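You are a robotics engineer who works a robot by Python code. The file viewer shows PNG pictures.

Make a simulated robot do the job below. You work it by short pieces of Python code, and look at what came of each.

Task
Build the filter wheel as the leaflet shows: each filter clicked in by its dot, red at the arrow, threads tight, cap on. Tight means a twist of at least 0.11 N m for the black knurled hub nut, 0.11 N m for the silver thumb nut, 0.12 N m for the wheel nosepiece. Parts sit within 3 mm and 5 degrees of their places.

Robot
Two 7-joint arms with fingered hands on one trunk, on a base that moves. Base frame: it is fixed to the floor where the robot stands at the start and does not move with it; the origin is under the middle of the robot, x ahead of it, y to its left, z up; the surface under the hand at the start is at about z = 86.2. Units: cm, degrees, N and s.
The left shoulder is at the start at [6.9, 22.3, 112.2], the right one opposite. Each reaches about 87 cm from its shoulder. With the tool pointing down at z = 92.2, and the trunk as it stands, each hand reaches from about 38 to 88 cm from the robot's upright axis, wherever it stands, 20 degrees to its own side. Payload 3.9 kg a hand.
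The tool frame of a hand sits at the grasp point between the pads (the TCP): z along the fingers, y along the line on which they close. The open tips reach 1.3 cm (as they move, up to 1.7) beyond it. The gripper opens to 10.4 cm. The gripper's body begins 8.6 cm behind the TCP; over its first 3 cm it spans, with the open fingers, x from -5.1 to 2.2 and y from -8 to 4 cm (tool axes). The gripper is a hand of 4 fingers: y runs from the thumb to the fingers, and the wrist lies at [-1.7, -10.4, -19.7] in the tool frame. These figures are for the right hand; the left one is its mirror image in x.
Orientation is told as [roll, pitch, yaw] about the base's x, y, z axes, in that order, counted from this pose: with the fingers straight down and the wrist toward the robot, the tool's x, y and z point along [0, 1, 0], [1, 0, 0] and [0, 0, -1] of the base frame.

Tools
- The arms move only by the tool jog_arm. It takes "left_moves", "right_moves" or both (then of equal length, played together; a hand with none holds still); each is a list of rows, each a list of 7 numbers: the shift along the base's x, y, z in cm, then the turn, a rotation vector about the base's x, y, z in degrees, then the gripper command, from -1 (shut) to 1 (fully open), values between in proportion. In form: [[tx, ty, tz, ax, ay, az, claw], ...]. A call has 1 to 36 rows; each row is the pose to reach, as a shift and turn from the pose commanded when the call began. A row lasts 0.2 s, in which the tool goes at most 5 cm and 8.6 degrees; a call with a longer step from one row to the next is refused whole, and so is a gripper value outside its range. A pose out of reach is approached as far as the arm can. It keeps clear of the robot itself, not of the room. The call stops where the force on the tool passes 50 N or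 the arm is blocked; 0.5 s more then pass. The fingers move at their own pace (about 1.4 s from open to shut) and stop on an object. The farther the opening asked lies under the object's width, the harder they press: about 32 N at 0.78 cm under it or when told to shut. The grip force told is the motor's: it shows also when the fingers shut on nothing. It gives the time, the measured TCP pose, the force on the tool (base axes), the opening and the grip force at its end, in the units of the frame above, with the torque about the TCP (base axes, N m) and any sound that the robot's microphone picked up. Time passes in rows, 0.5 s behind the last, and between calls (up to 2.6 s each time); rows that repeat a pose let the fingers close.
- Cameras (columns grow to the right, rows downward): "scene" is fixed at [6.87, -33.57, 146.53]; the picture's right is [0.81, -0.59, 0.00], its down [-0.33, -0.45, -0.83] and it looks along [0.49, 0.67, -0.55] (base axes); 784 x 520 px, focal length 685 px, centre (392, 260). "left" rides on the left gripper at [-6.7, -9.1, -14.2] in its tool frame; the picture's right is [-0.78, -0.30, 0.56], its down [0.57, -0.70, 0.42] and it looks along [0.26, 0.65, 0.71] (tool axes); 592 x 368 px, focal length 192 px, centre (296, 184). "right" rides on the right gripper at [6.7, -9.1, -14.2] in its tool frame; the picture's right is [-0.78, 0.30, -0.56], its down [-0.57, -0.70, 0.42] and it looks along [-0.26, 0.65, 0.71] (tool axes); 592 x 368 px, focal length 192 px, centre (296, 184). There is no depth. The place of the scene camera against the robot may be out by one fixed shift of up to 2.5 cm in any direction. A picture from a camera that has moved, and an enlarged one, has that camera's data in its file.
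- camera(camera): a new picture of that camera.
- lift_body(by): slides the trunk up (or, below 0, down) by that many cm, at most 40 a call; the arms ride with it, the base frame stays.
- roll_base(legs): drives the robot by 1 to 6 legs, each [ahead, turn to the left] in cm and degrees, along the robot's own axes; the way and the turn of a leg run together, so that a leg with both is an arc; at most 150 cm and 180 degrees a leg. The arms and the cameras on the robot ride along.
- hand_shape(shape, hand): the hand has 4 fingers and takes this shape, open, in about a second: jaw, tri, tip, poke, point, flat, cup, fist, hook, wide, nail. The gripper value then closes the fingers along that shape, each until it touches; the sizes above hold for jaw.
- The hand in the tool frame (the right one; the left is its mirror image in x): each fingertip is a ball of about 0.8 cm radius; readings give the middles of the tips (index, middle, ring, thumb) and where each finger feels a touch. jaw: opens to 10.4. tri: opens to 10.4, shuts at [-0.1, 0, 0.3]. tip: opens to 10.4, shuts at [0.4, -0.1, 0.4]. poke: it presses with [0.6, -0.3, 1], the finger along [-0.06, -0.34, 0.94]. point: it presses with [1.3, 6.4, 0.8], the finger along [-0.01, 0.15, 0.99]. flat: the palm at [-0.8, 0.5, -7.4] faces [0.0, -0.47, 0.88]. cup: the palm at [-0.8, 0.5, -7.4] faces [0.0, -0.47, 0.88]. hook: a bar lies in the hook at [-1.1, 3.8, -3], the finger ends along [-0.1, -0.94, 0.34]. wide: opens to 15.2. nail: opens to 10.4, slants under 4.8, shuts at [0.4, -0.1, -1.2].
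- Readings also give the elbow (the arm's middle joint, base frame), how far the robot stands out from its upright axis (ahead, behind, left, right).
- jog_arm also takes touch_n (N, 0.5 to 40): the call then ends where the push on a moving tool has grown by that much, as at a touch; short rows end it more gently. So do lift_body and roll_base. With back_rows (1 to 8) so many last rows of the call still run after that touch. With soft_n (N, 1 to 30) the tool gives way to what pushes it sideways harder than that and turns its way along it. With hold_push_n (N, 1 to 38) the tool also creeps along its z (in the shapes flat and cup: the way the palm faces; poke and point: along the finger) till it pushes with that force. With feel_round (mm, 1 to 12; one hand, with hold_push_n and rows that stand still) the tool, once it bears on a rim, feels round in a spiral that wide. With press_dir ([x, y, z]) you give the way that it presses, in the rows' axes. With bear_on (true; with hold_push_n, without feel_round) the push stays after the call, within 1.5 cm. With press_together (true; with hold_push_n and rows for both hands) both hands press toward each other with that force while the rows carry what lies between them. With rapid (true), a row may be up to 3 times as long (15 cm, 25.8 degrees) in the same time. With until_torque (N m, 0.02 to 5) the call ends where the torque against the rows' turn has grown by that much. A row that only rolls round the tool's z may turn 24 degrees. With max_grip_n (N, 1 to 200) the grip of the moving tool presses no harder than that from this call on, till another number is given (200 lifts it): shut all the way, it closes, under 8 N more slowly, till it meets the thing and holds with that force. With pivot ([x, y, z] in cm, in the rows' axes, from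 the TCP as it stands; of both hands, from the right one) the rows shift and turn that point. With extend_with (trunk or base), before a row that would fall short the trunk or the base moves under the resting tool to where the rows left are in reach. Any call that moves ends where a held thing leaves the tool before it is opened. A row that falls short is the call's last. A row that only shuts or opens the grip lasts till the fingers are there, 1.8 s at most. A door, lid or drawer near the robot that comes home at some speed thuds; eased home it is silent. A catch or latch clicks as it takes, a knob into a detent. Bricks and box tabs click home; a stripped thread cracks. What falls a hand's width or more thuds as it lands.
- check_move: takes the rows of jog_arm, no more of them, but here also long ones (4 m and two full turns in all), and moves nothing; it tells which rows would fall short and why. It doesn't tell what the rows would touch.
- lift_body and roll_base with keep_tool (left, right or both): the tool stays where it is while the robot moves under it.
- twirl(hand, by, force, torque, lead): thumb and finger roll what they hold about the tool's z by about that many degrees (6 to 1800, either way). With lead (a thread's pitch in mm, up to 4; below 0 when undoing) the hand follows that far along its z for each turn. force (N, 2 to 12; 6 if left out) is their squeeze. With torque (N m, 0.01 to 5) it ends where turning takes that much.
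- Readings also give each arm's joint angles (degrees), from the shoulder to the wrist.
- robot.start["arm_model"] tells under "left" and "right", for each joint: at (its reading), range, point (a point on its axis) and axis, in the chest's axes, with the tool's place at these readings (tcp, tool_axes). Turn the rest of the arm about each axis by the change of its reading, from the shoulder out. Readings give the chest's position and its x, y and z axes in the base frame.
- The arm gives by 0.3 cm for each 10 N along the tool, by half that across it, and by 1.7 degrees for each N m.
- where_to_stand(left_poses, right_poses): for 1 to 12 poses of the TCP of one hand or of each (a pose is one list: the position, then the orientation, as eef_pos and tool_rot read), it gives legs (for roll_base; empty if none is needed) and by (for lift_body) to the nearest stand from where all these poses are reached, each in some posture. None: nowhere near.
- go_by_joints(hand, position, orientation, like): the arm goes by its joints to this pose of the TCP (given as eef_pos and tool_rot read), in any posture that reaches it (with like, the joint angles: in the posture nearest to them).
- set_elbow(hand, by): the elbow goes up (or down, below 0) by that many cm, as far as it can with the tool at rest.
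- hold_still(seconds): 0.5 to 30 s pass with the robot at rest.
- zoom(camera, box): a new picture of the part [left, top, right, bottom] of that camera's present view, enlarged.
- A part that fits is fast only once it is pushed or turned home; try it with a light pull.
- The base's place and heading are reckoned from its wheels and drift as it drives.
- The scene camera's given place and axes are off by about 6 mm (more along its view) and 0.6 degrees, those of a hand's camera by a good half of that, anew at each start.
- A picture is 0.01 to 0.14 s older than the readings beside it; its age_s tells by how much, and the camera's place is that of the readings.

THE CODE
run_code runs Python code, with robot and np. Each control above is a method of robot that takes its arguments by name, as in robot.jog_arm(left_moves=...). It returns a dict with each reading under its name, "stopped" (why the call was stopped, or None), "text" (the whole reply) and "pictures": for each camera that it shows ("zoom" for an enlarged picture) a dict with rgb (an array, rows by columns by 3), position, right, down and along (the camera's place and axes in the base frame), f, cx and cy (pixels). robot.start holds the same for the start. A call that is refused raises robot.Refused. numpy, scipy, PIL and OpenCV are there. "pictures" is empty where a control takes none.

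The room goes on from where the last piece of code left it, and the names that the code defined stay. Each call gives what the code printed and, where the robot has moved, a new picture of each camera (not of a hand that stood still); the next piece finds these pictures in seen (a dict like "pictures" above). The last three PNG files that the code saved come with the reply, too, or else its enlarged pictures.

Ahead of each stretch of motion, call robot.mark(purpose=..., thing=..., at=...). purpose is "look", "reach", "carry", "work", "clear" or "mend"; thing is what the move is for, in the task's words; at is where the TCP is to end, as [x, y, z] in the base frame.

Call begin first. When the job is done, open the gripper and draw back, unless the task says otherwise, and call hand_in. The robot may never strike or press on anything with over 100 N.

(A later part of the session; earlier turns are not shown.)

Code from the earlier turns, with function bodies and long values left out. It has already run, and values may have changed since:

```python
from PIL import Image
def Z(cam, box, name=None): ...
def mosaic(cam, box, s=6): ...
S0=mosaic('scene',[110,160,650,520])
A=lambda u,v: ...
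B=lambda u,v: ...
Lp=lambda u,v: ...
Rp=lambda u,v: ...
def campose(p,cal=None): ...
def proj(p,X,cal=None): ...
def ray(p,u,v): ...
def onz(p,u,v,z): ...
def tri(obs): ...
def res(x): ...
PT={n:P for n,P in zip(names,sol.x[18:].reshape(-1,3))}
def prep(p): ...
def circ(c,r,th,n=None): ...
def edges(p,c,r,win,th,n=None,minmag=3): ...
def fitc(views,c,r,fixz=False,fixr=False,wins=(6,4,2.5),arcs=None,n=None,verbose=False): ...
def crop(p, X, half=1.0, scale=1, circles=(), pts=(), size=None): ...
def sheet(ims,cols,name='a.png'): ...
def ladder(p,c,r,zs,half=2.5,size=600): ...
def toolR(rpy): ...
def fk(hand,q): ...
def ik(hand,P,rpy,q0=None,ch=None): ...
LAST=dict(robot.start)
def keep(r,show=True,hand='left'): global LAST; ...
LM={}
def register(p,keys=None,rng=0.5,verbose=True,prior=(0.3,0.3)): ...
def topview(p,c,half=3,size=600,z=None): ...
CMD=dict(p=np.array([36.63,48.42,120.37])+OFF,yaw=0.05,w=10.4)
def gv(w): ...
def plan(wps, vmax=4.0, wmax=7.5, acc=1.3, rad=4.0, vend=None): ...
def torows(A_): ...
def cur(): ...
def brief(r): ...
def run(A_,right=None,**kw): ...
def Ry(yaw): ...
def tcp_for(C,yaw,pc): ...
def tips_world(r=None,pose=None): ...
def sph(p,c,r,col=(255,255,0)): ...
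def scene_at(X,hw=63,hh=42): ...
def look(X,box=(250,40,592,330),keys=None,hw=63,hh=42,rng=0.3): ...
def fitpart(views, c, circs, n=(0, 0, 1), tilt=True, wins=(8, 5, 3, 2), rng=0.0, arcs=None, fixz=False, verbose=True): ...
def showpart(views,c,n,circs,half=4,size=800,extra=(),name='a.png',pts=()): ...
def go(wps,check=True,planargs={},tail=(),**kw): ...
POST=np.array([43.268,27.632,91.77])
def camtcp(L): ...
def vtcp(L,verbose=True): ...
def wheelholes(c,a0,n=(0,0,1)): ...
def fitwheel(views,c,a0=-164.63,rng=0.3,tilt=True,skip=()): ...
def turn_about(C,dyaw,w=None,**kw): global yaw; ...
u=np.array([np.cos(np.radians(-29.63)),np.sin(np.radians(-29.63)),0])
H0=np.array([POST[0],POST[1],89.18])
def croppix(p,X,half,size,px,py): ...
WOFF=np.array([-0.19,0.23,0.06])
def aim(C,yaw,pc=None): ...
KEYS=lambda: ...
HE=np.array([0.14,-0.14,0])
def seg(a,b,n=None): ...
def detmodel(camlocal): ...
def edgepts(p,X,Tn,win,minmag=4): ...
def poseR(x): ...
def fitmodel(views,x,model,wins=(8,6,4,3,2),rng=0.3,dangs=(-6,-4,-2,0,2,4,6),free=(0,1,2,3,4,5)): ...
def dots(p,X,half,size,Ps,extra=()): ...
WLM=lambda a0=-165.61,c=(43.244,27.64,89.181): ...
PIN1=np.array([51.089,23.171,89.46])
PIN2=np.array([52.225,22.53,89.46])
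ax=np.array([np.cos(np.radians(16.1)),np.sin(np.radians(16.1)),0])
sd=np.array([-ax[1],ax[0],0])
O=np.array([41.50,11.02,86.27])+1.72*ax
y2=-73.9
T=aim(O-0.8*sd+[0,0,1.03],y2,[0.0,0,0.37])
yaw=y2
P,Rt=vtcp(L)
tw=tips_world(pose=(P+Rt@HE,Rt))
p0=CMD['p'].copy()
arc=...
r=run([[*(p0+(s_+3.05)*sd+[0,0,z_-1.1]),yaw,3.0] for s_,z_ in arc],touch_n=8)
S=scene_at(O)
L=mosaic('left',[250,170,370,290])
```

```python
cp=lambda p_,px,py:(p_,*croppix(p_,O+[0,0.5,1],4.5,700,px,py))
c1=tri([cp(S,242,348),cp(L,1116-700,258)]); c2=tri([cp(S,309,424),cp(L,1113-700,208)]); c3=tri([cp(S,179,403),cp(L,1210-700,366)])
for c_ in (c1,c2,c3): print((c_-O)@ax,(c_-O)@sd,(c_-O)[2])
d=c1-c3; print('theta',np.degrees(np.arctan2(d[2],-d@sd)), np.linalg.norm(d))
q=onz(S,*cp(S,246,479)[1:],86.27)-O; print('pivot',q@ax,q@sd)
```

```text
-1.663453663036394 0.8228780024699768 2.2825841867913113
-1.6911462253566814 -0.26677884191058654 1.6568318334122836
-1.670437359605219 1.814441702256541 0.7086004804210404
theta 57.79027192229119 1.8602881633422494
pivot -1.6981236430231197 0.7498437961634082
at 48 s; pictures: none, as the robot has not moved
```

```python
p0=CMD['p'].copy()
r=run([[*(p0+[0,0,0.1]),yaw,2.25],[*(p0+0.1*sd+[0,0,0.22]),yaw,2.25],[*(p0+0.1*sd+[0,0,0.35]),yaw,2.25]])
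S,L=look(O,box=(170,100,420,368),keys=KEYS()); P,Rt=vtcp(L)
x,Ps=fitmodel([S,L],[*(O+0.38*ax+1.4*sd+[0,0,1.93]),0,0,16],detmodel,rng=0.4)
sheet([dots(p_,x[:3],4,700,q) for p_,q in zip((S,L),Ps)],2)
```

```text
t 48.7 stop None | pos(w) [42.79 13.52 89.37] rot [-0.2, -0.1, -74.1] | cmd [42.746 13.333 89.42 ] -73.9 | F [-0.3, -0.2, 0.6] T [0.01, 0.01, 0.01] | w 2.13 gf 0.1
    left_fingertips: [[-0.81, 1.91, 0.39], [1.1, 1.94, 0.35], [3.0, -0.72, -5.4], [-0.05, -1.87, 0.32]]
    left_joint angles: [37.6, 60.7, -31.4, 116.3, 89.2, -70.7, -23.6]
    left joints allow a turn about the tool's z of: [160.0, -170.0]
reg left [-0.312 -0.143 -0.204 -0.151 -0.061 -0.125] med 0.2 443 480 of 966
vtcp [42.483 13.45  89.461] [ -0.29  -0.24 -74.16] minus cmd [-0.263  0.117  0.041]
model [43.119 12.922 88.211] rot [ 0.24  0.12 16.13] med 0.36 462 563 | in tool(cmd) [0.363 0.772 1.269] dyaw 90.03
at 49 s; pictures: scene, left, a.png
```

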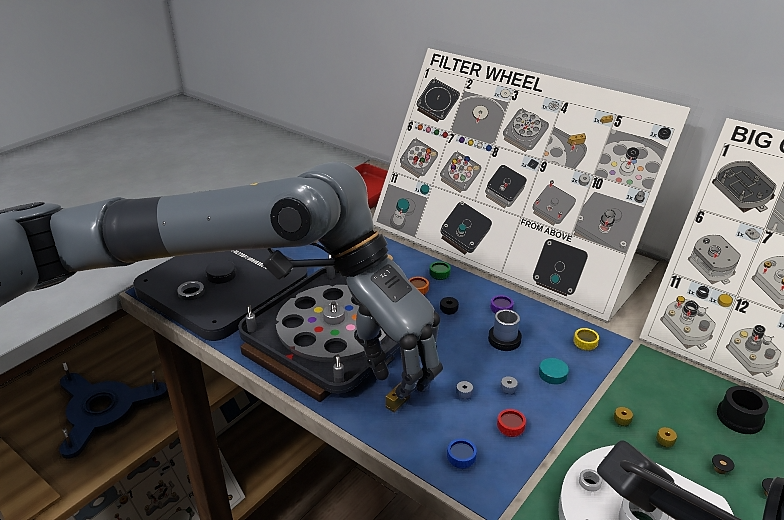

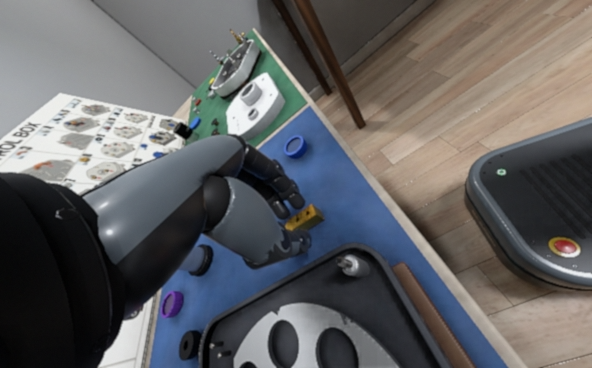

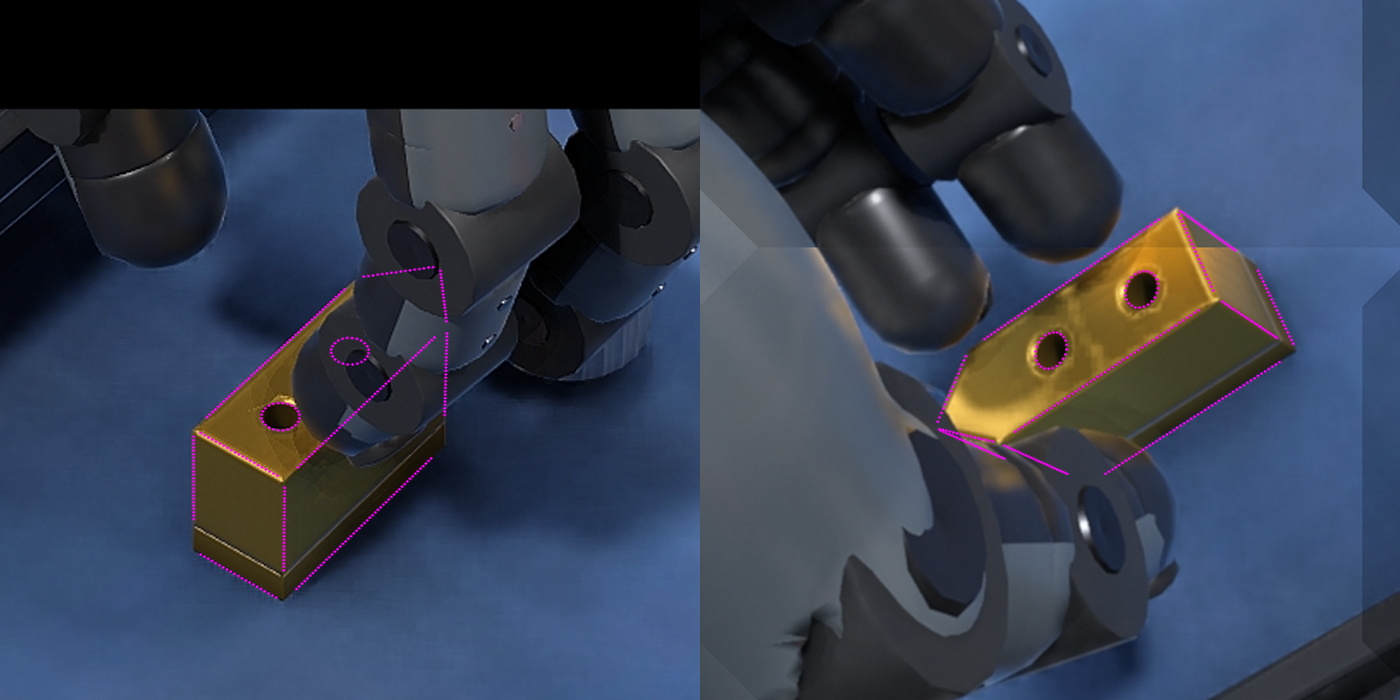

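```python
T=aim([43.119,12.922,88.2],yaw,[0.42,0.0,-0.16]); p0=CMD['p'].copy(); print(T)
r=run([[*(p0+(T-p0)*[.6,.6,0.05]),yaw,2.25],[*(p0+(T-p0)*[1,1,0.35]),yaw,2.25],[*(p0+(T-p0)*[1,1,0.8]),yaw,2.25],[*T,yaw,2.25],[*T,yaw,2.25],[*T,yaw,0.0]],max_grip_n=9)
S,L=look(O,box=(170,100,420,368),keys=KEYS()); P,Rt=vtcp(L)
x,Ps=fitmodel([S,L],[43.119,12.922,88.2,0,0,16],detmodel,rng=0.25)
sheet([dots(p_,x[:3],4,700,q) for p_,q in zip((S,L),Ps)],2)
```

```text
[42.905 12.576 87.98 ]
t 51.1 stop None | pos(w) [42.76 12.72 88.05] rot [-0.4, -0.1, -74.1] | cmd [42.905 12.576 87.98 ] -73.9 | F [0.0, 0.3, -0.6] T [-0.02, 0.01, 0.01] | w 0.82 gf 9.4
    left_mean force: [0.02, -0.16, 0.1]
    left_fingertips: [[-0.81, 1.08, 0.49], [1.12, 1.25, 0.45], [2.97, -0.73, -5.92], [0.11, -1.4, 0.33]]
    left_touch: [[-0.85, 0.63, 0.43], [1.16, 0.59, 0.31], -, [0.09, -0.77, 0.32]]
    left_joint angles: [37.3, 59.2, -33.2, 115.7, 87.2, -69.4, -23.6]
    left joints allow a turn about the tool's z of: [170.0, -170.0]
reg left [-0.255 -0.138 -0.168 -0.053  0.08  -0.153] med 0.21 290 314 of 675
vtcp [42.622 12.741 87.963] [ -0.32  -0.24 -74.17] minus cmd [-0.284  0.166 -0.017]
model [43.084 13.112 88.257] rot [ 1.65 -0.14 15.92] med 0.35 398 482 | in tool(cmd) [ 0.439 -0.192 -0.217] dyaw 89.82
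at 51 s; pictures: scene, left, a.png
```

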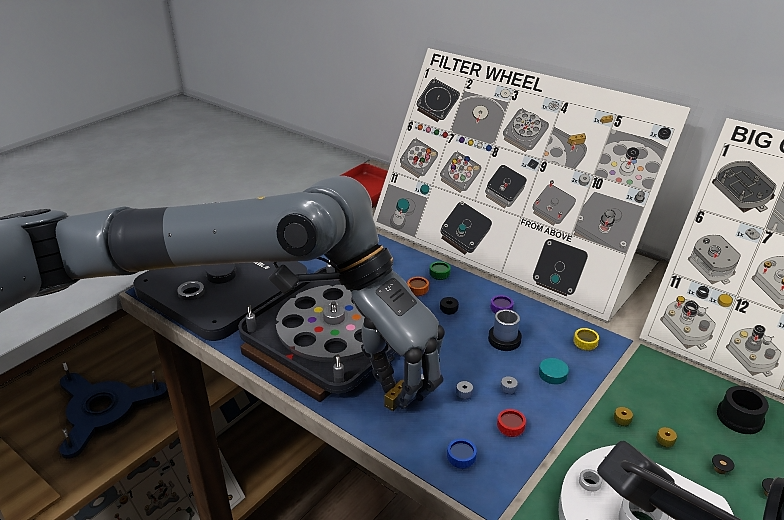

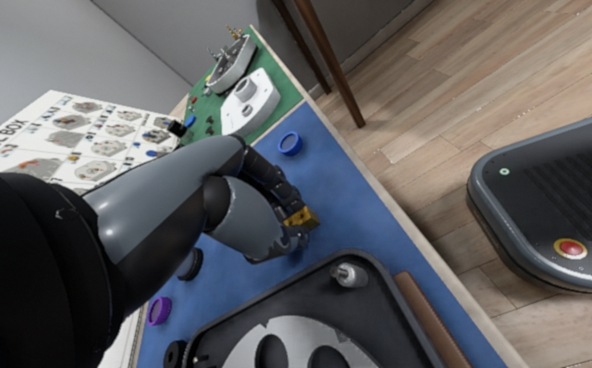

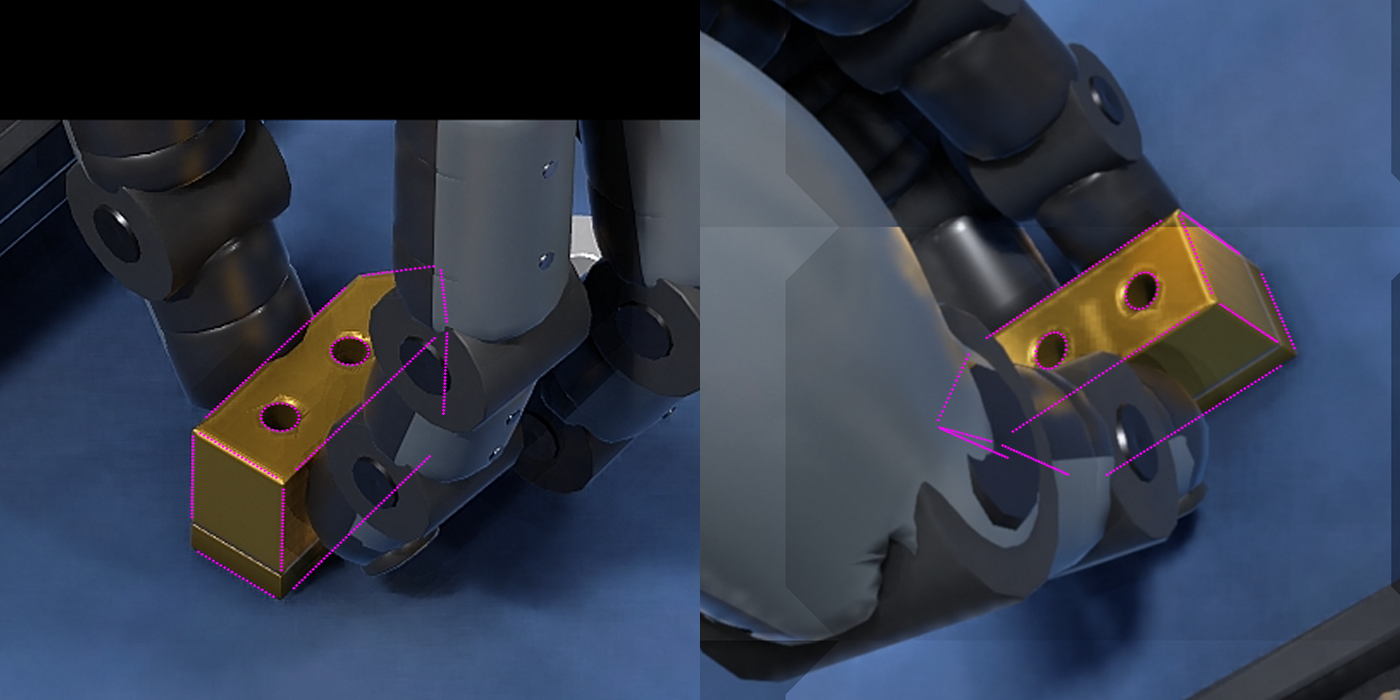

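```python
robot.mark(purpose='carry',thing='detent',at=[51.6,22.6,90.0])
p0=CMD['p'].copy()
r=run([[*(p0+[0,0,dz]),yaw,0.0] for dz in (0.2,0.6,1.0)],max_grip_n=6)
S,L=look(O+[0,1.5,2],box=(170,100,420,368),keys=KEYS()); P,Rt=vtcp(L)
x,Ps=fitmodel([S,L],[43.084,13.112,89.25,1.6,0,16],detmodel,rng=0.25)
sheet([dots(p_,x[:3],4,700,q) for p_,q in zip((S,L),Ps)],2)
```

```text
t 52.6 stop None | pos(w) [42.89 12.74 88.94] rot [-0.3, -0.1, -74.1] | cmd [42.905 12.576 88.98 ] -73.9 | F [-0.4, -0.2, -0.7] T [-0.01, 0.01, 0.0] | w 0.97 gf 6.2
    left_fingertips: [[-0.84, 1.11, 0.35], [1.12, 1.25, 0.45], [3.04, -0.51, -6.42], [0.1, -1.42, 0.17]]
    left_touch: [[-0.89, 0.49, 0.43], [1.14, 0.5, 0.36], -, [0.09, -0.78, 0.33]]
    left_joint angles: [38.2, 59.3, -32.7, 115.8, 87.8, -70.3, -23.0]
    left joints allow a turn about the tool's z of: [170.0, -170.0]
reg left [-0.298 -0.064 -0.115 -0.09   0.028 -0.103] med 0.21 304 325 of 752
vtcp [42.707 12.644 88.932] [ -0.29  -0.25 -74.18] minus cmd [-0.199  0.068 -0.048]
model [43.183 13.047 89.231] rot [ 2.19  1.35 15.17] med 0.42 413 497 | in tool(cmd) [ 0.516 -0.102 -0.191] dyaw 89.07
at 53 s; pictures: scene, left, a.png
```

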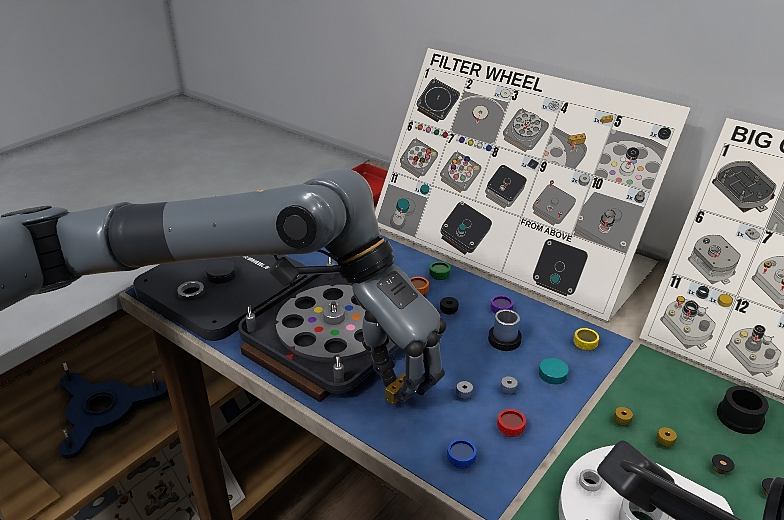

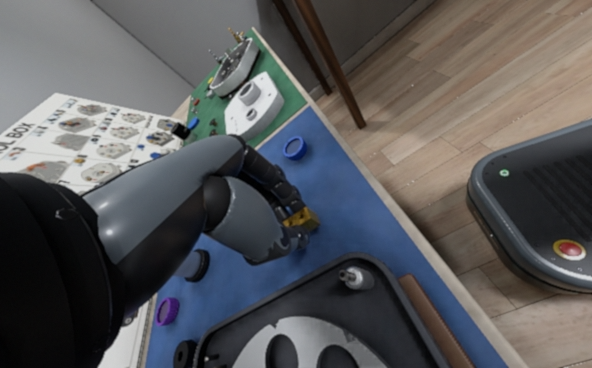

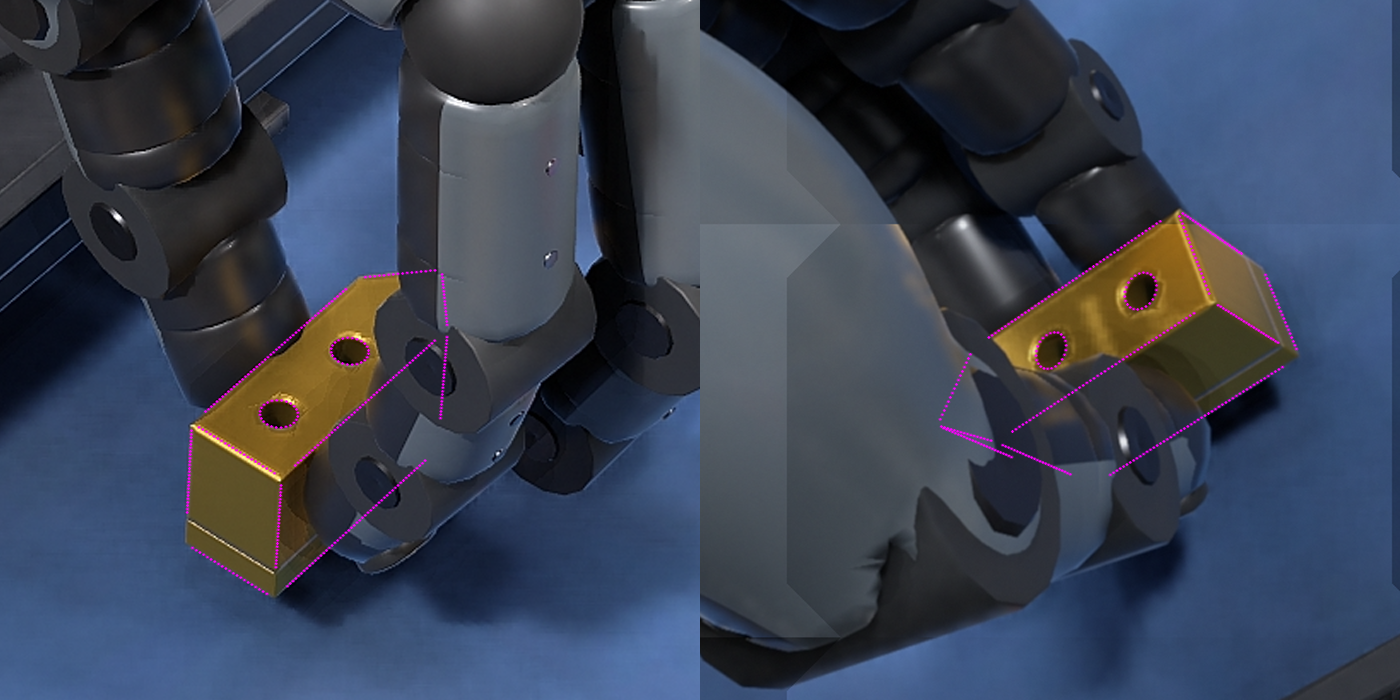

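```python
xd=x.copy(); hb=xd[:3]+poseR(xd)@[0,0,-1.93]; pcb=Ry(yaw).T@(hb-CMD['p']-WOFF); print(pcb)
y2=151.0-89.1
T=aim(PIN1+[0,0,0.45],y2,pcb); p=CMD['p'].copy(); print(T)
r=go([[p[0]+.3,p[1],93,yaw+8,0],[48,17,93.6,-5,0],[T[0],T[1],93.3,y2-6,0],[*T,y2,0]],planargs=dict(vend=0.7,rad=2.5,wmax=7.0,acc=0.9)); yaw=y2
if not r['stopped']:
    S,L=look([PIN1[0],PIN1[1],90.5],box=(230,40,592,368),keys=KEYS()); vtcp(L)
    x,Ps=fitmodel([S,L],[PIN1[0],PIN1[1],91.85,-2,0,151],detmodel,rng=0.5)
    ex=[(PIN1,.2,(0,255,255)),(PIN2,.2,(0,255,255))]
    sheet([dots(p_,x[:3]-[0,0,1.2],4,800,q,ex) for p_,q in zip((S,L),Ps)],2)
    for h,pin in ((0,PIN1),(-1.31,PIN2)): print('hole bottom - pin',x[:3]+poseR(x)@[h,0,-1.93]-pin)
```

```text
[ 0.493 -0.186  1.737]
[51.801 22.872 91.587]
t 58.0 stop None | pos(w) [51.67 22.97 91.56] rot [-0.3, 0.0, 62.0] | cmd [51.801 22.872 91.587] 61.9 | F [-0.1, 0.2, -0.5] T [-0.01, -0.04, -0.01] | w 0.7 gf 5.6
    left_fingertips: [[-0.84, 1.11, 0.35], [1.1, 1.17, 0.3], [3.04, -0.51, -6.42], [0.03, -1.44, 0.3]]
    left_touch: [[-0.83, 0.54, 0.35], [1.08, 0.55, 0.4], -, [-0.07, -0.79, 0.31]]
    left_joint angles: [52.0, 46.4, -47.3, 102.1, 33.8, -115.3, 107.1]
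    left joints allow a turn about the tool's z of: [260.0, -90.0]
reg left [-0.043 -0.104 -0.038  0.077 -0.065 -0.253] med 0.27 826 874 of 1399
vtcp [51.807 23.235 91.534] [-0.26 -0.27 61.83] minus cmd [ 0.005  0.363 -0.053]
model [51.189 23.225 91.771] rot [  0.76  -1.29 151.45] med 0.48 314 421 | in tool(cmd) [ 0.43  -0.091 -0.124] dyaw 89.55
hole bottom - pin [0.144 0.08  0.382]
hole bottom - pin [0.158 0.095 0.4  ]
at 58 s; pictures: scene, left, a.png
```

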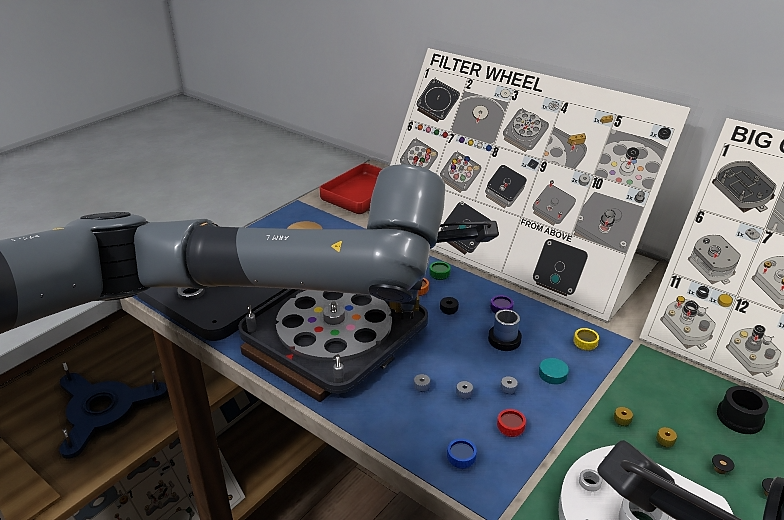

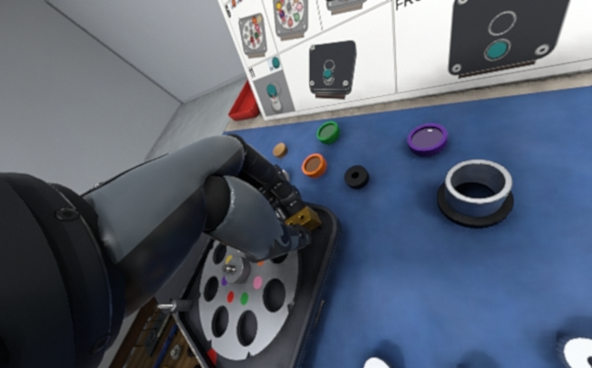

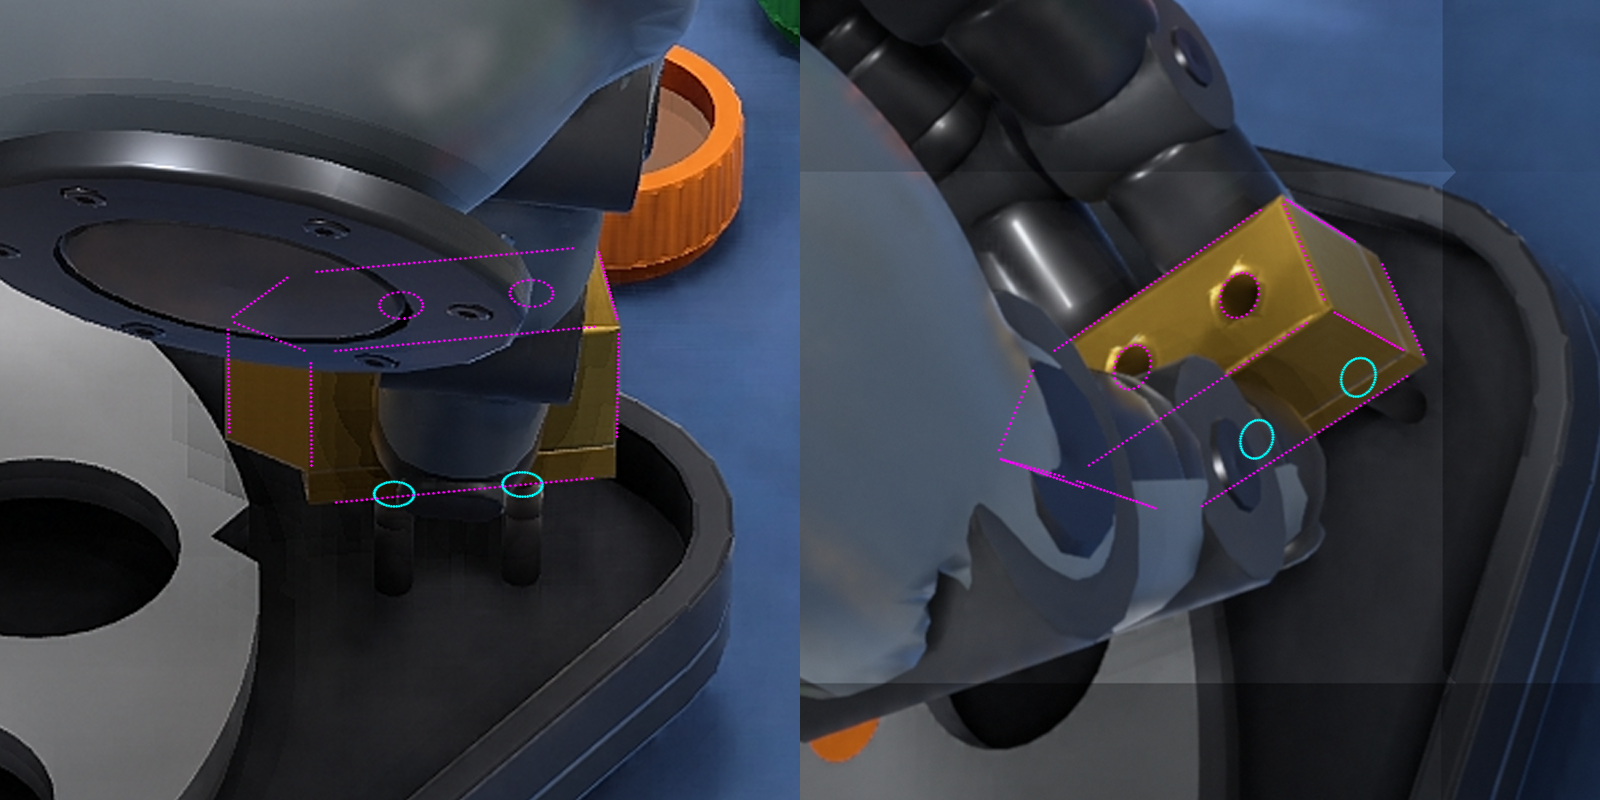

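```python
p=CMD['p']+[-0.145,-0.095,0]; y2=yaw-0.2
zs=[91.5,91.38,91.22,91.05,90.85,90.65,90.45,90.25,90.1,89.98,89.88]
r=run([[p[0],p[1],z,y2,0] for z in zs],touch_n=4); yaw=y2
S,L=look([PIN1[0],PIN1[1],89.5],box=(230,40,592,368),keys=KEYS()); P,Rt=vtcp(L)
x,Ps=fitmodel([S,L],[PIN1[0],PIN1[1],P[2]+0.22,0,0,151],detmodel,rng=0.2)
sheet([dots(p_,x[:3]-[0,0,1.2],4,800,q) for p_,q in zip((S,L),Ps)],2)
for h,pin in ((0,PIN1),(-1.31,PIN2)): print('hole bottom - pin',x[:3]+poseR(x)@[h,0,-1.93]-pin)
```

```text
t 60.4 stop None | pos(w) [51.47 22.89 90.07] rot [-0.5, -0.1, 61.9] | cmd [51.656 22.777 89.88 ] 61.7 | F [-1.3, 0.4, 1.2] T [0.0, 0.03, 0.02] | w 0.85 gf 6.3
    left_fingertips: [[-0.84, 1.11, 0.35], [1.1, 1.13, 0.42], [3.04, -0.51, -6.42], [0.13, -1.42, 0.35]]
    left_touch: [[-0.8, 0.5, 0.44], [1.14, 0.55, 0.39], -, [0.06, -0.7, 0.32]]
    left_joint angles: [50.6, 45.9, -48.2, 101.8, 32.6, -113.9, 107.7]
    left joints allow a turn about the tool's z of: [270.0, -60.0]
reg left [-0.076 -0.143 -0.076  0.062 -0.066 -0.257] med 0.28 755 812 of 1304
vtcp [51.711 23.089 89.943] [-0.31 -0.22 61.88] minus cmd [0.055 0.311 0.063]
model [51.1   23.129 90.247] rot [  0.15  -0.65 150.49] med 0.41 291 372 | in tool(cmd) [ 0.38  -0.066 -0.307] dyaw 88.79
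hole bottom - pin [ 0.033 -0.037 -1.143]
hole bottom - pin [ 0.037 -0.041 -1.132]
at 60 s; pictures: scene, left, a.png
```

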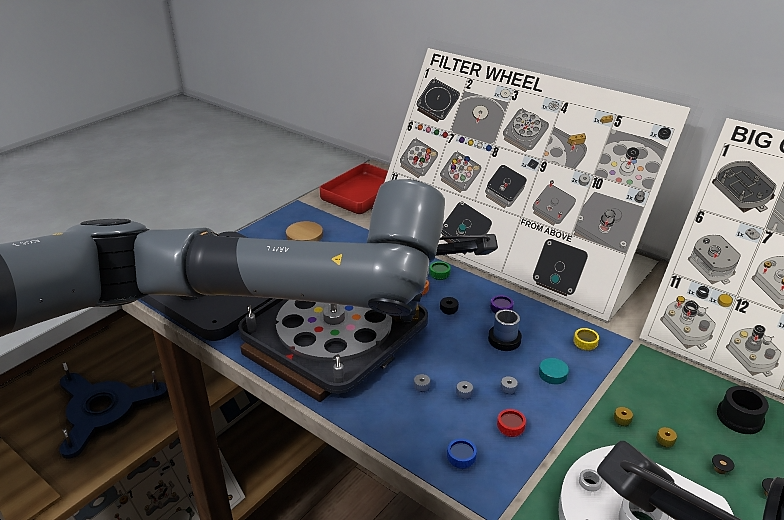

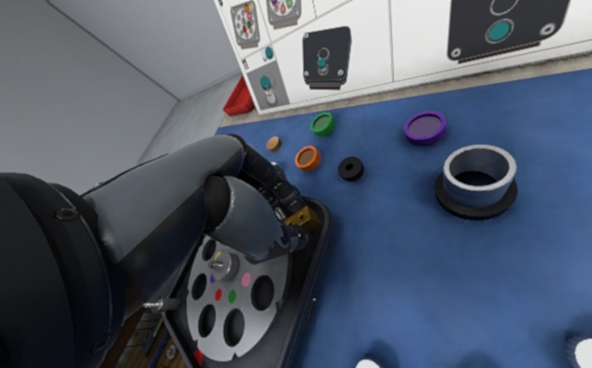

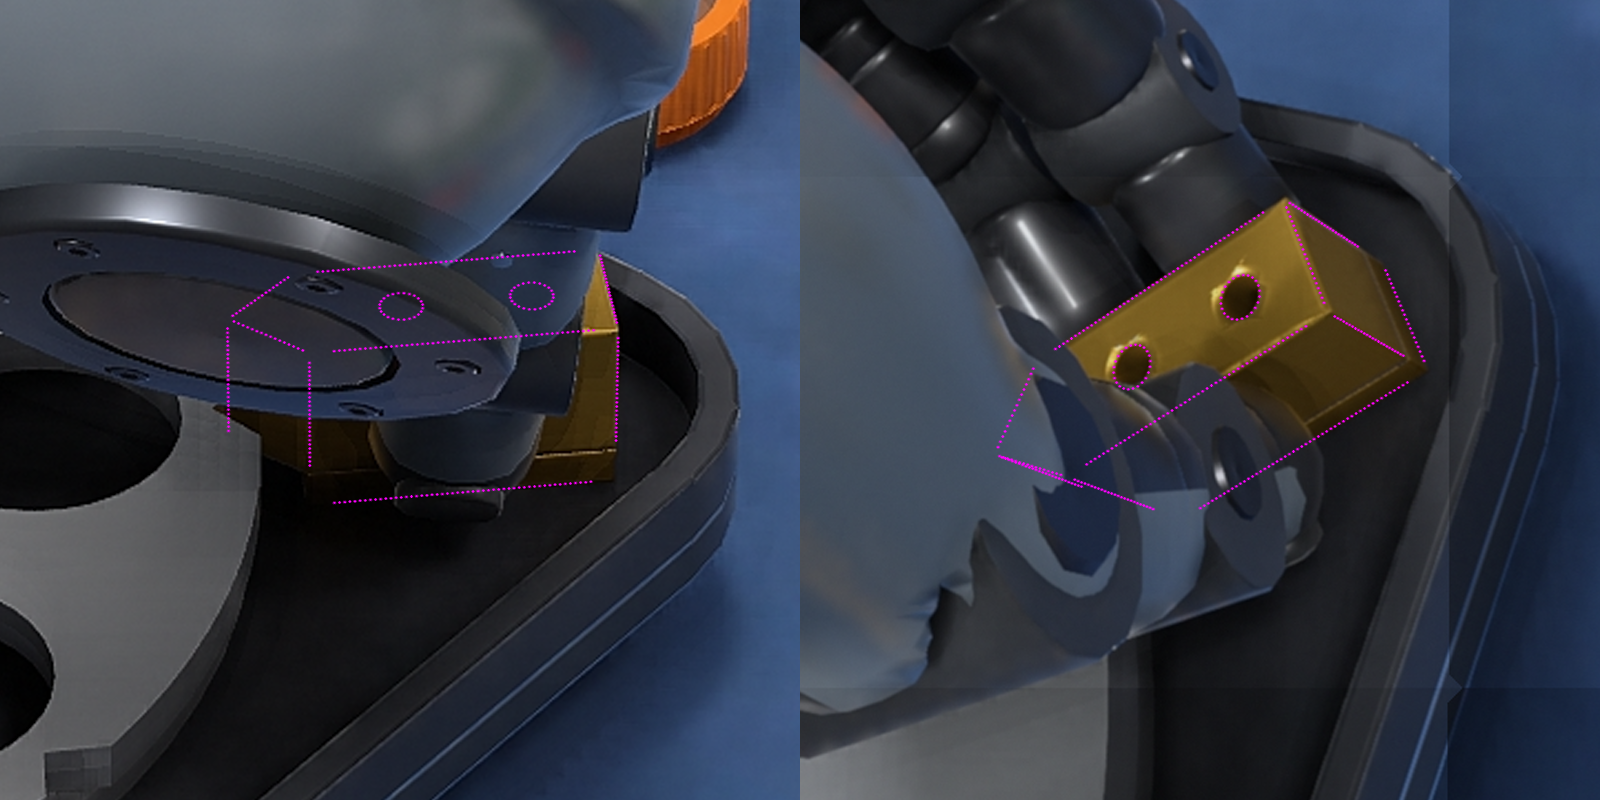

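```python
robot.mark(purpose='clear',thing='detent',at=[54,22.8,95])
p=CMD['p'].copy(); r=run([[*p,yaw,1.9]])
r=go([[p[0],p[1],93.5,yaw-5,1.9],[56,22.8,95.5,5,3.0]],planargs=dict(rad=2,wmax=8,vend=2.0,acc=1.0)); yaw=5
robot.mark(purpose='reach',thing='hub nut',at=[59.5,22.9,87.5])
r=keep(robot.hand_shape(shape='tip',hand='left'),False); CMD['w']=10.4
y2=-50; T=aim([59.04,22.78,87.25],y2)
A_=plan([cur()[:4]+[3.9],[T[0],T[1],94,y2+5,3.9],[*T,y2,3.9]],vend=0.6,rad=3,wmax=7.5)
print(A_.round(1)[:,[2,3]].T); r=run(A_); yaw=y2
S,L=look([59.04,22.78,87.5],keys=KEYS()); P,Rt=vtcp(L)
print('nut in true tool',Rt.T@(PT['hubnut']-P)-HE)
S5=scene_at(H0+6*u,63,42); x,hs,nn=fitwheel([S5,L],[43.25,27.64,89.18],rng=0,a0=-165.5); xd,Ps=fitmodel([S5,L],[51.1,23.15,90.24,0,0,150.5],detmodel,rng=0)
sheet([crop(S,[59.04,22.78,87.5],4,size=600),crop(L,[59.04,22.78,87.5],4,size=600),crop(S5,H0+8*u,4,size=600)],3)
```

```text
t 61.6 stop None | pos(w) [51.6  22.79 89.78] rot [-0.2, -0.1, 61.8] | cmd [51.656 22.777 89.88 ] 61.7 | F [0.0, -0.1, 0.4] T [-0.02, 0.03, -0.03] | w 1.88 gf 0.0
    left_mean force: [0.0, 0.05, 0.76]
    left_fingertips: [[-0.82, 1.77, 0.39], [1.14, 1.67, 0.41], [2.98, -0.68, -5.85], [-0.11, -1.7, 0.32]]
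    left_touch: [[-1.29, 2.07, 0.84], -, -, -]
    left_joint angles: [50.6, 45.9, -48.2, 101.8, 32.6, -113.9, 107.8]
    left joints allow a turn about the tool's z of: [270.0, -60.0]
t 64.0 stop None | pos(w) [56.01 23.04 95.46] rot [0.1, -0.2, 5.1] | cmd [56.  22.8 95.5] 5.0 | F [0.3, 0.6, -0.2] T [-0.01, 0.0, -0.01] | w 2.92 gf 0.0
    left_fingertips: [[-0.92, 2.2, 0.36], [1.09, 2.16, 0.43], [2.97, -0.68, -5.47], [-0.01, -2.44, 0.32]]
    left_joint angles: [50.2, 59.6, -40.9, 104.8, 48.2, -78.9, 53.1]
    left joints allow a turn about the tool's z of: [120.0, -130.0]
[[ 95.5  95.3  95.2  94.9  94.7  94.4  93.8  93.1  92.1  90.2  88.8  87.9  87.5]
 [  3.4  -0.5  -6.6 -13.6 -20.6 -27.7 -34.6 -40.5 -45.3 -47.9 -49.  -49.7 -50. ]]
t 67.9 stop None | pos(w) [59.36 22.81 87.51] rot [-0.5, 0.1, -50.1] | cmd [59.584 22.782 87.52 ] -50.0 | F [-0.1, 0.5, 0.4] T [-0.01, 0.0, 0.0] | w 3.83 gf 0.0
    left_fingertips: [[-0.94, 2.64, 0.43], [1.18, -0.28, -4.66], [2.97, -0.68, -5.47], [-0.06, -2.73, 0.27]]
    left_joint angles: [53.0, 51.5, -39.1, 77.4, 84.3, -65.5, -24.8]
    left joints allow a turn about the tool's z of: [40.0, -160.0]
reg left [-0.296 -0.168 -0.009 -0.028 -0.033 -0.033] med 0.29 656 748 of 899
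vtcp [59.311 22.838 87.518] [ -0.29  -0.01 -50.08] minus cmd [-0.273  0.056 -0.002]
nut in true tool [-0.386  0.011 -0.16 ]
wheel [43.247 27.637 89.183] tilt [-0.03 -0.01] angle -165.61 med 0.29 545 592 | in tool(cmd) [ -9.394 -14.22   -1.663]
model [51.059 23.092 90.248] rot [  0.63  -0.68 150.5 ] med 0.42 450 561 | in tool(cmd) [-6.333 -5.419 -2.668] dyaw 200.5
at 68 s; pictures: scene, left, a.png
```

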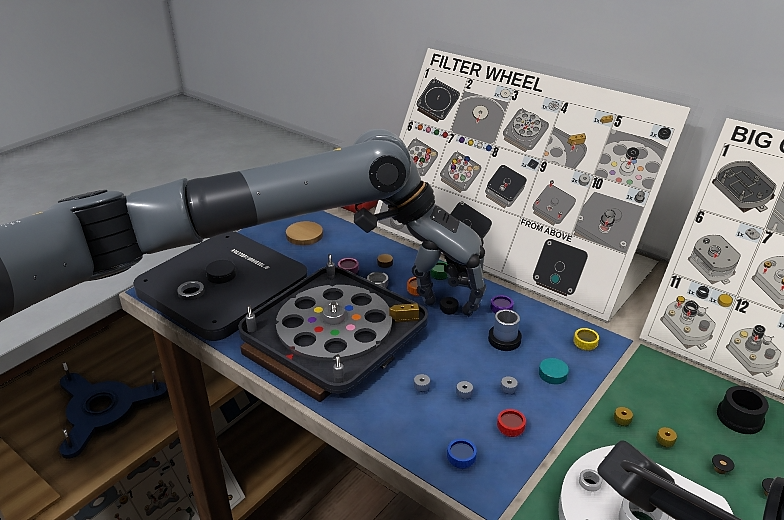

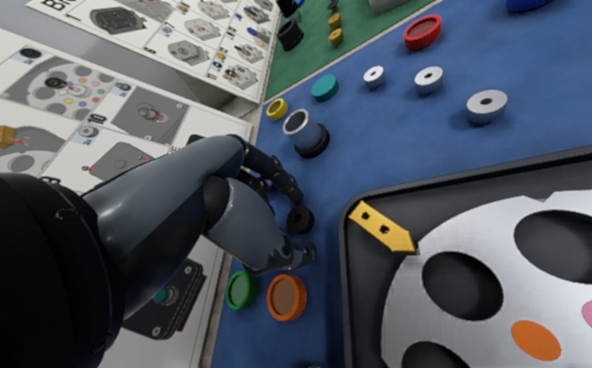

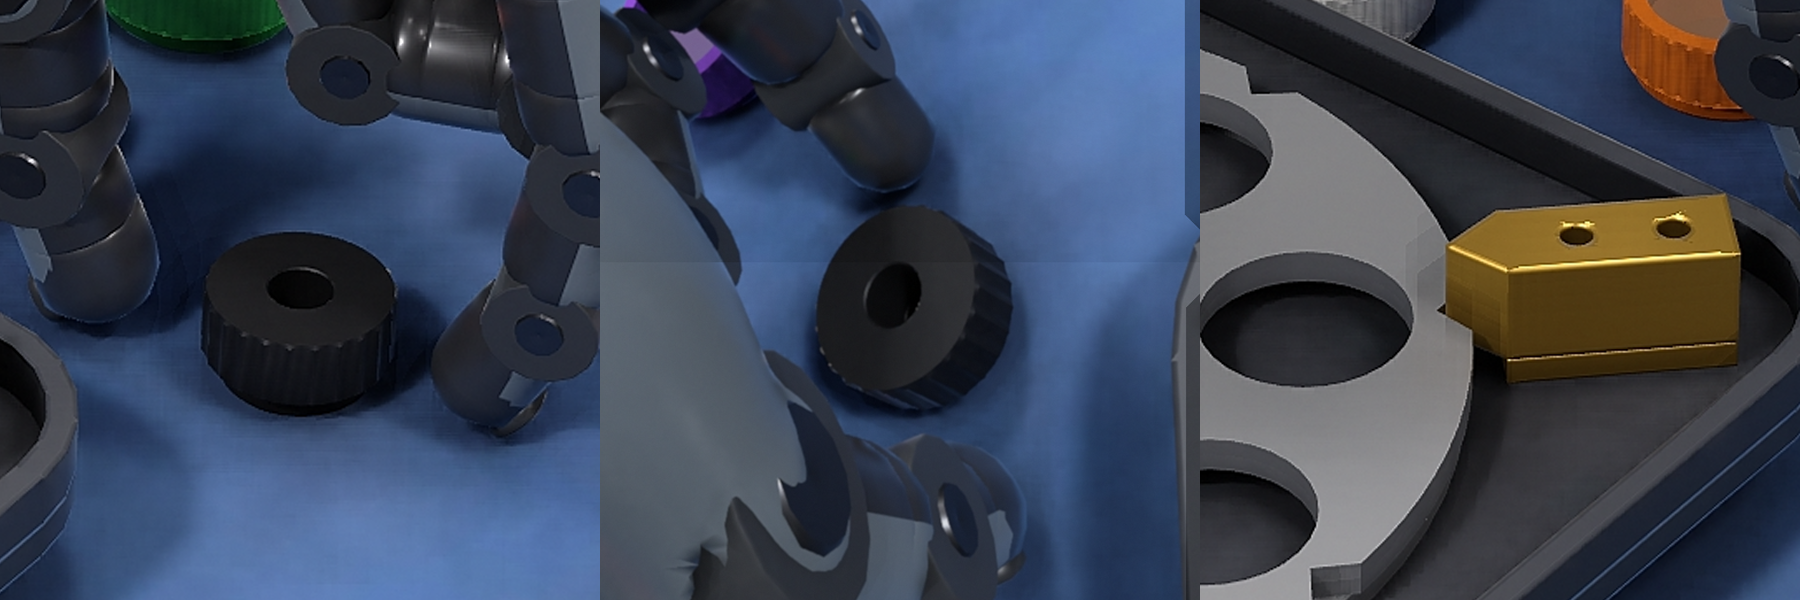

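```python
p=CMD['p'].copy(); r=run([[*p,yaw,1.5]],max_grip_n=6)
LM.pop('hubnut',None); NUT=[(0,1.257),(0,0.445)]
S,L=look([59.04,22.78,87.5],keys=KEYS()); c,n=fitpart([S,L],PT['hubnut'],NUT,rng=0.2)
if abs(n[2])>np.cos(np.radians(4)) and LAST['left_gripper_width']>2.0:
    pcn=Ry(yaw).T@(c-CMD['p']-WOFF); T=aim(POST+[0,0,1.41+0.35],yaw,pcn)
    robot.mark(purpose='carry',thing='hub nut',at=[float(T[0]),float(T[1]),92.0])
    r=go([[p[0],p[1],95,yaw,1.5],[T[0],T[1],95,yaw,1.5],[*T,yaw,1.5]],planargs=dict(vend=0.7,rad=3.5,acc=1.0))
    S,L=look(POST+[0,0,1],keys=KEYS()); vtcp(L); c,n=fitpart([S,L],POST+[0,0,1.76],NUT,rng=0.35); print('bottom - post',c-1.41*n-POST)
showpart([S,L],c,n,NUT+[(-1.0,1.257),(-1.41,0.95)],extra=[(POST,.39,(0,255,255))])
```

```text
t 69.2 stop None | pos(w) [59.35 22.82 87.52] rot [-0.3, 0.1, -50.0] | cmd [59.584 22.782 87.52 ] -50.0 | F [0.0, -0.1, 0.3] T [-0.03, 0.01, 0.01] | w 2.01 gf 6.4
    left_mean force: [-0.07, -0.18, 0.09]
    left_fingertips: [[-0.84, 1.73, 0.42], [1.08, -0.35, -5.05], [3.05, -0.75, -5.95], [0.13, -1.98, 0.26]]
    left_touch: [[-0.64, 1.22, 0.49], -, -, [-0.15, -1.36, 0.29]]
    left_joint angles: [53.0, 51.6, -39.1, 77.5, 84.2, -65.5, -24.8]
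    left joints allow a turn about the tool's z of: [40.0, -160.0]
reg left [-0.289 -0.163 -0.022 -0.032 -0.041 -0.032] med 0.27 586 679 of 823
part [58.991 22.915 87.696] tilt(x,y) [ 0.9 -0.6] med 0.44 368 437 | in tool(cmd) [-0.369 -0.483 -0.176]
t 71.9 stop None | pos(w) [43.73 27.71 93.32] rot [-0.2, 0.1, -50.1] | cmd [43.861 27.499 93.354] -50.0 | F [0.0, -0.4, -0.8] T [0.0, 0.01, 0.05] | w 2.04 gf 5.8
    left_fingertips: [[-0.82, 1.62, 0.38], [1.18, -0.31, -5.75], [3.05, -0.45, -6.43], [0.13, -1.98, 0.26]]
    left_touch: [[-0.68, 1.06, 0.39], -, -, [-0.09, -1.38, 0.31]]
    left_joint angles: [26.4, 84.5, -20.1, 117.1, 98.8, -60.2, -15.2]
    left joints allow a turn about the tool's z of: [170.0, -160.0]
reg left [-0.327 -0.277 -0.047  0.015  0.013 -0.065] med 0.2 1097 1107 of 1306
vtcp [43.544 27.688 93.367] [ -0.24  -0.01 -50.03] minus cmd [-0.317  0.189  0.013]
part [43.196 27.758 93.599] tilt(x,y) [ 1.3 -0.5] med 0.48 283 339 | in tool(cmd) [-0.342 -0.626 -0.245]
bottom - post [-0.104  0.139  0.419]
at 72 s; pictures: scene, left, a.png
```

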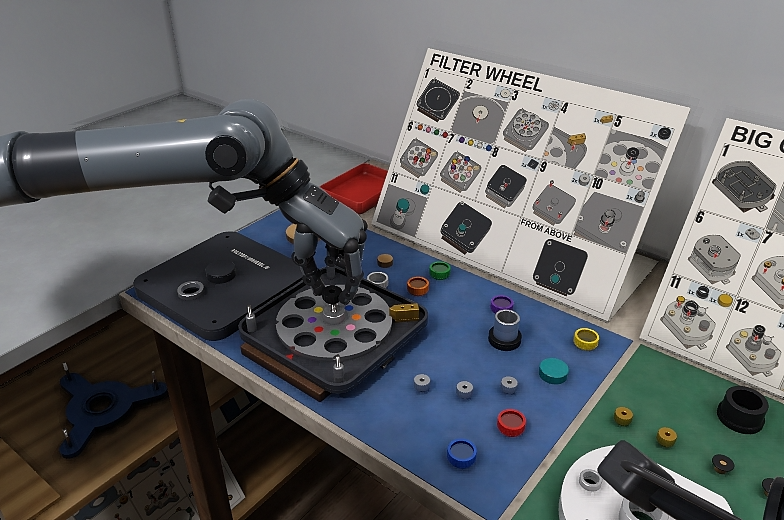

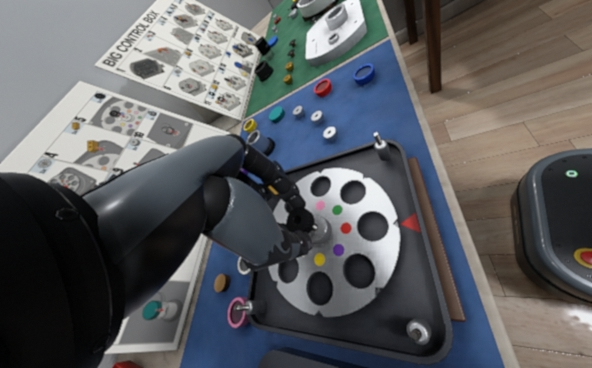

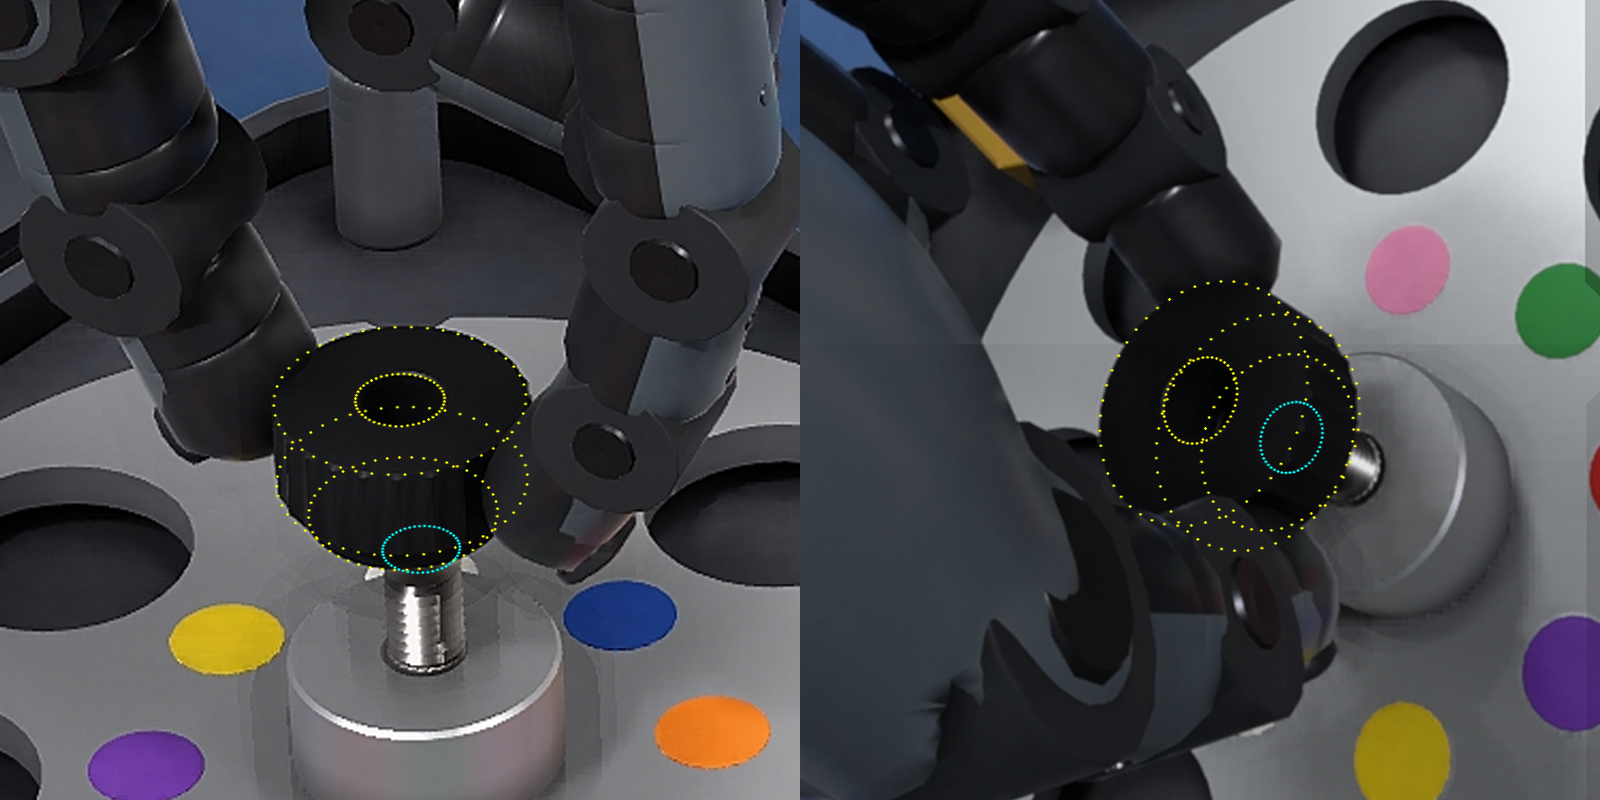

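```python
p=CMD['p']+[0.10,-0.135,0]
r=run([[p[0],p[1],p[2]-dz,yaw,1.5] for dz in (0.08,0.2,0.35,0.52,0.7,0.88,1.06,1.24,1.42,1.6,1.78)],touch_n=2.5)
def resync(L):
    P,Rt=vtcp(L); Pt=P+Rt@HE; CMD['p'][2]=Pt[2]-WOFF[2]; print('cmd z ->',CMD['p'][2]); return P,Rt
S,L=look(POST+[0,0,0.5],keys=KEYS()); P,Rt=resync(L); c,n=fitpart([S,L],[POST[0],POST[1],P[2]+0.23],NUT,rng=0.2); print('bottom - post',c-1.41*n-POST)
showpart([S,L],c,n,NUT+[(-1.41,0.95)])
```

```text
!! CMD uncertain
t 73.5 stop stopped in row 6 (left hand): the force on the tool changed by as much as was asked; the commanded pose now lies on the row's line, as far along as the tool got | pos(w) [43.8  27.57 92.83] rot [-0.4, 0.1, -50.0] | cmd [43.961 27.364 91.574] -50.0 | F [-0.7, 1.1, -1.9] T [-0.02, 0.02, 0.03] | w 1.96 gf 6.2
    left_fingertips: [[-0.82, 1.62, 0.38], [1.18, -0.31, -5.75], [3.05, -0.45, -6.43], [0.04, -2.05, 0.34]]
    left_touch: [[-0.72, 0.98, 0.42], -, -, [-0.27, -1.55, 0.4]]
    left_joint angles: [26.9, 83.4, -21.1, 116.8, 97.6, -60.2, -14.9]
    left joints allow a turn about the tool's z of: [170.0, -160.0]
    stopped in row 6 (left hand): the force on the tool changed by as much as was asked; the commanded pose now lies on the row's line, as far along as the tool got
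reg left [-0.246 -0.219 -0.126 -0.118 -0.038 -0.099] med 0.18 1058 1069 of 1234
vtcp [43.777 27.488 92.814] [ -0.28   0.05 -50.03] minus cmd [-0.184  0.125  1.24 ]
cmd z -> 92.75322221723141
part [43.355 27.625 93.006] tilt(x,y) [3.9 3.1] med 0.51 266 318 | in tool(cmd) [-0.296 -0.59  -0.253]
bottom - post [-0.009 -0.083 -0.168]
at 74 s; pictures: scene, left, a.png
```

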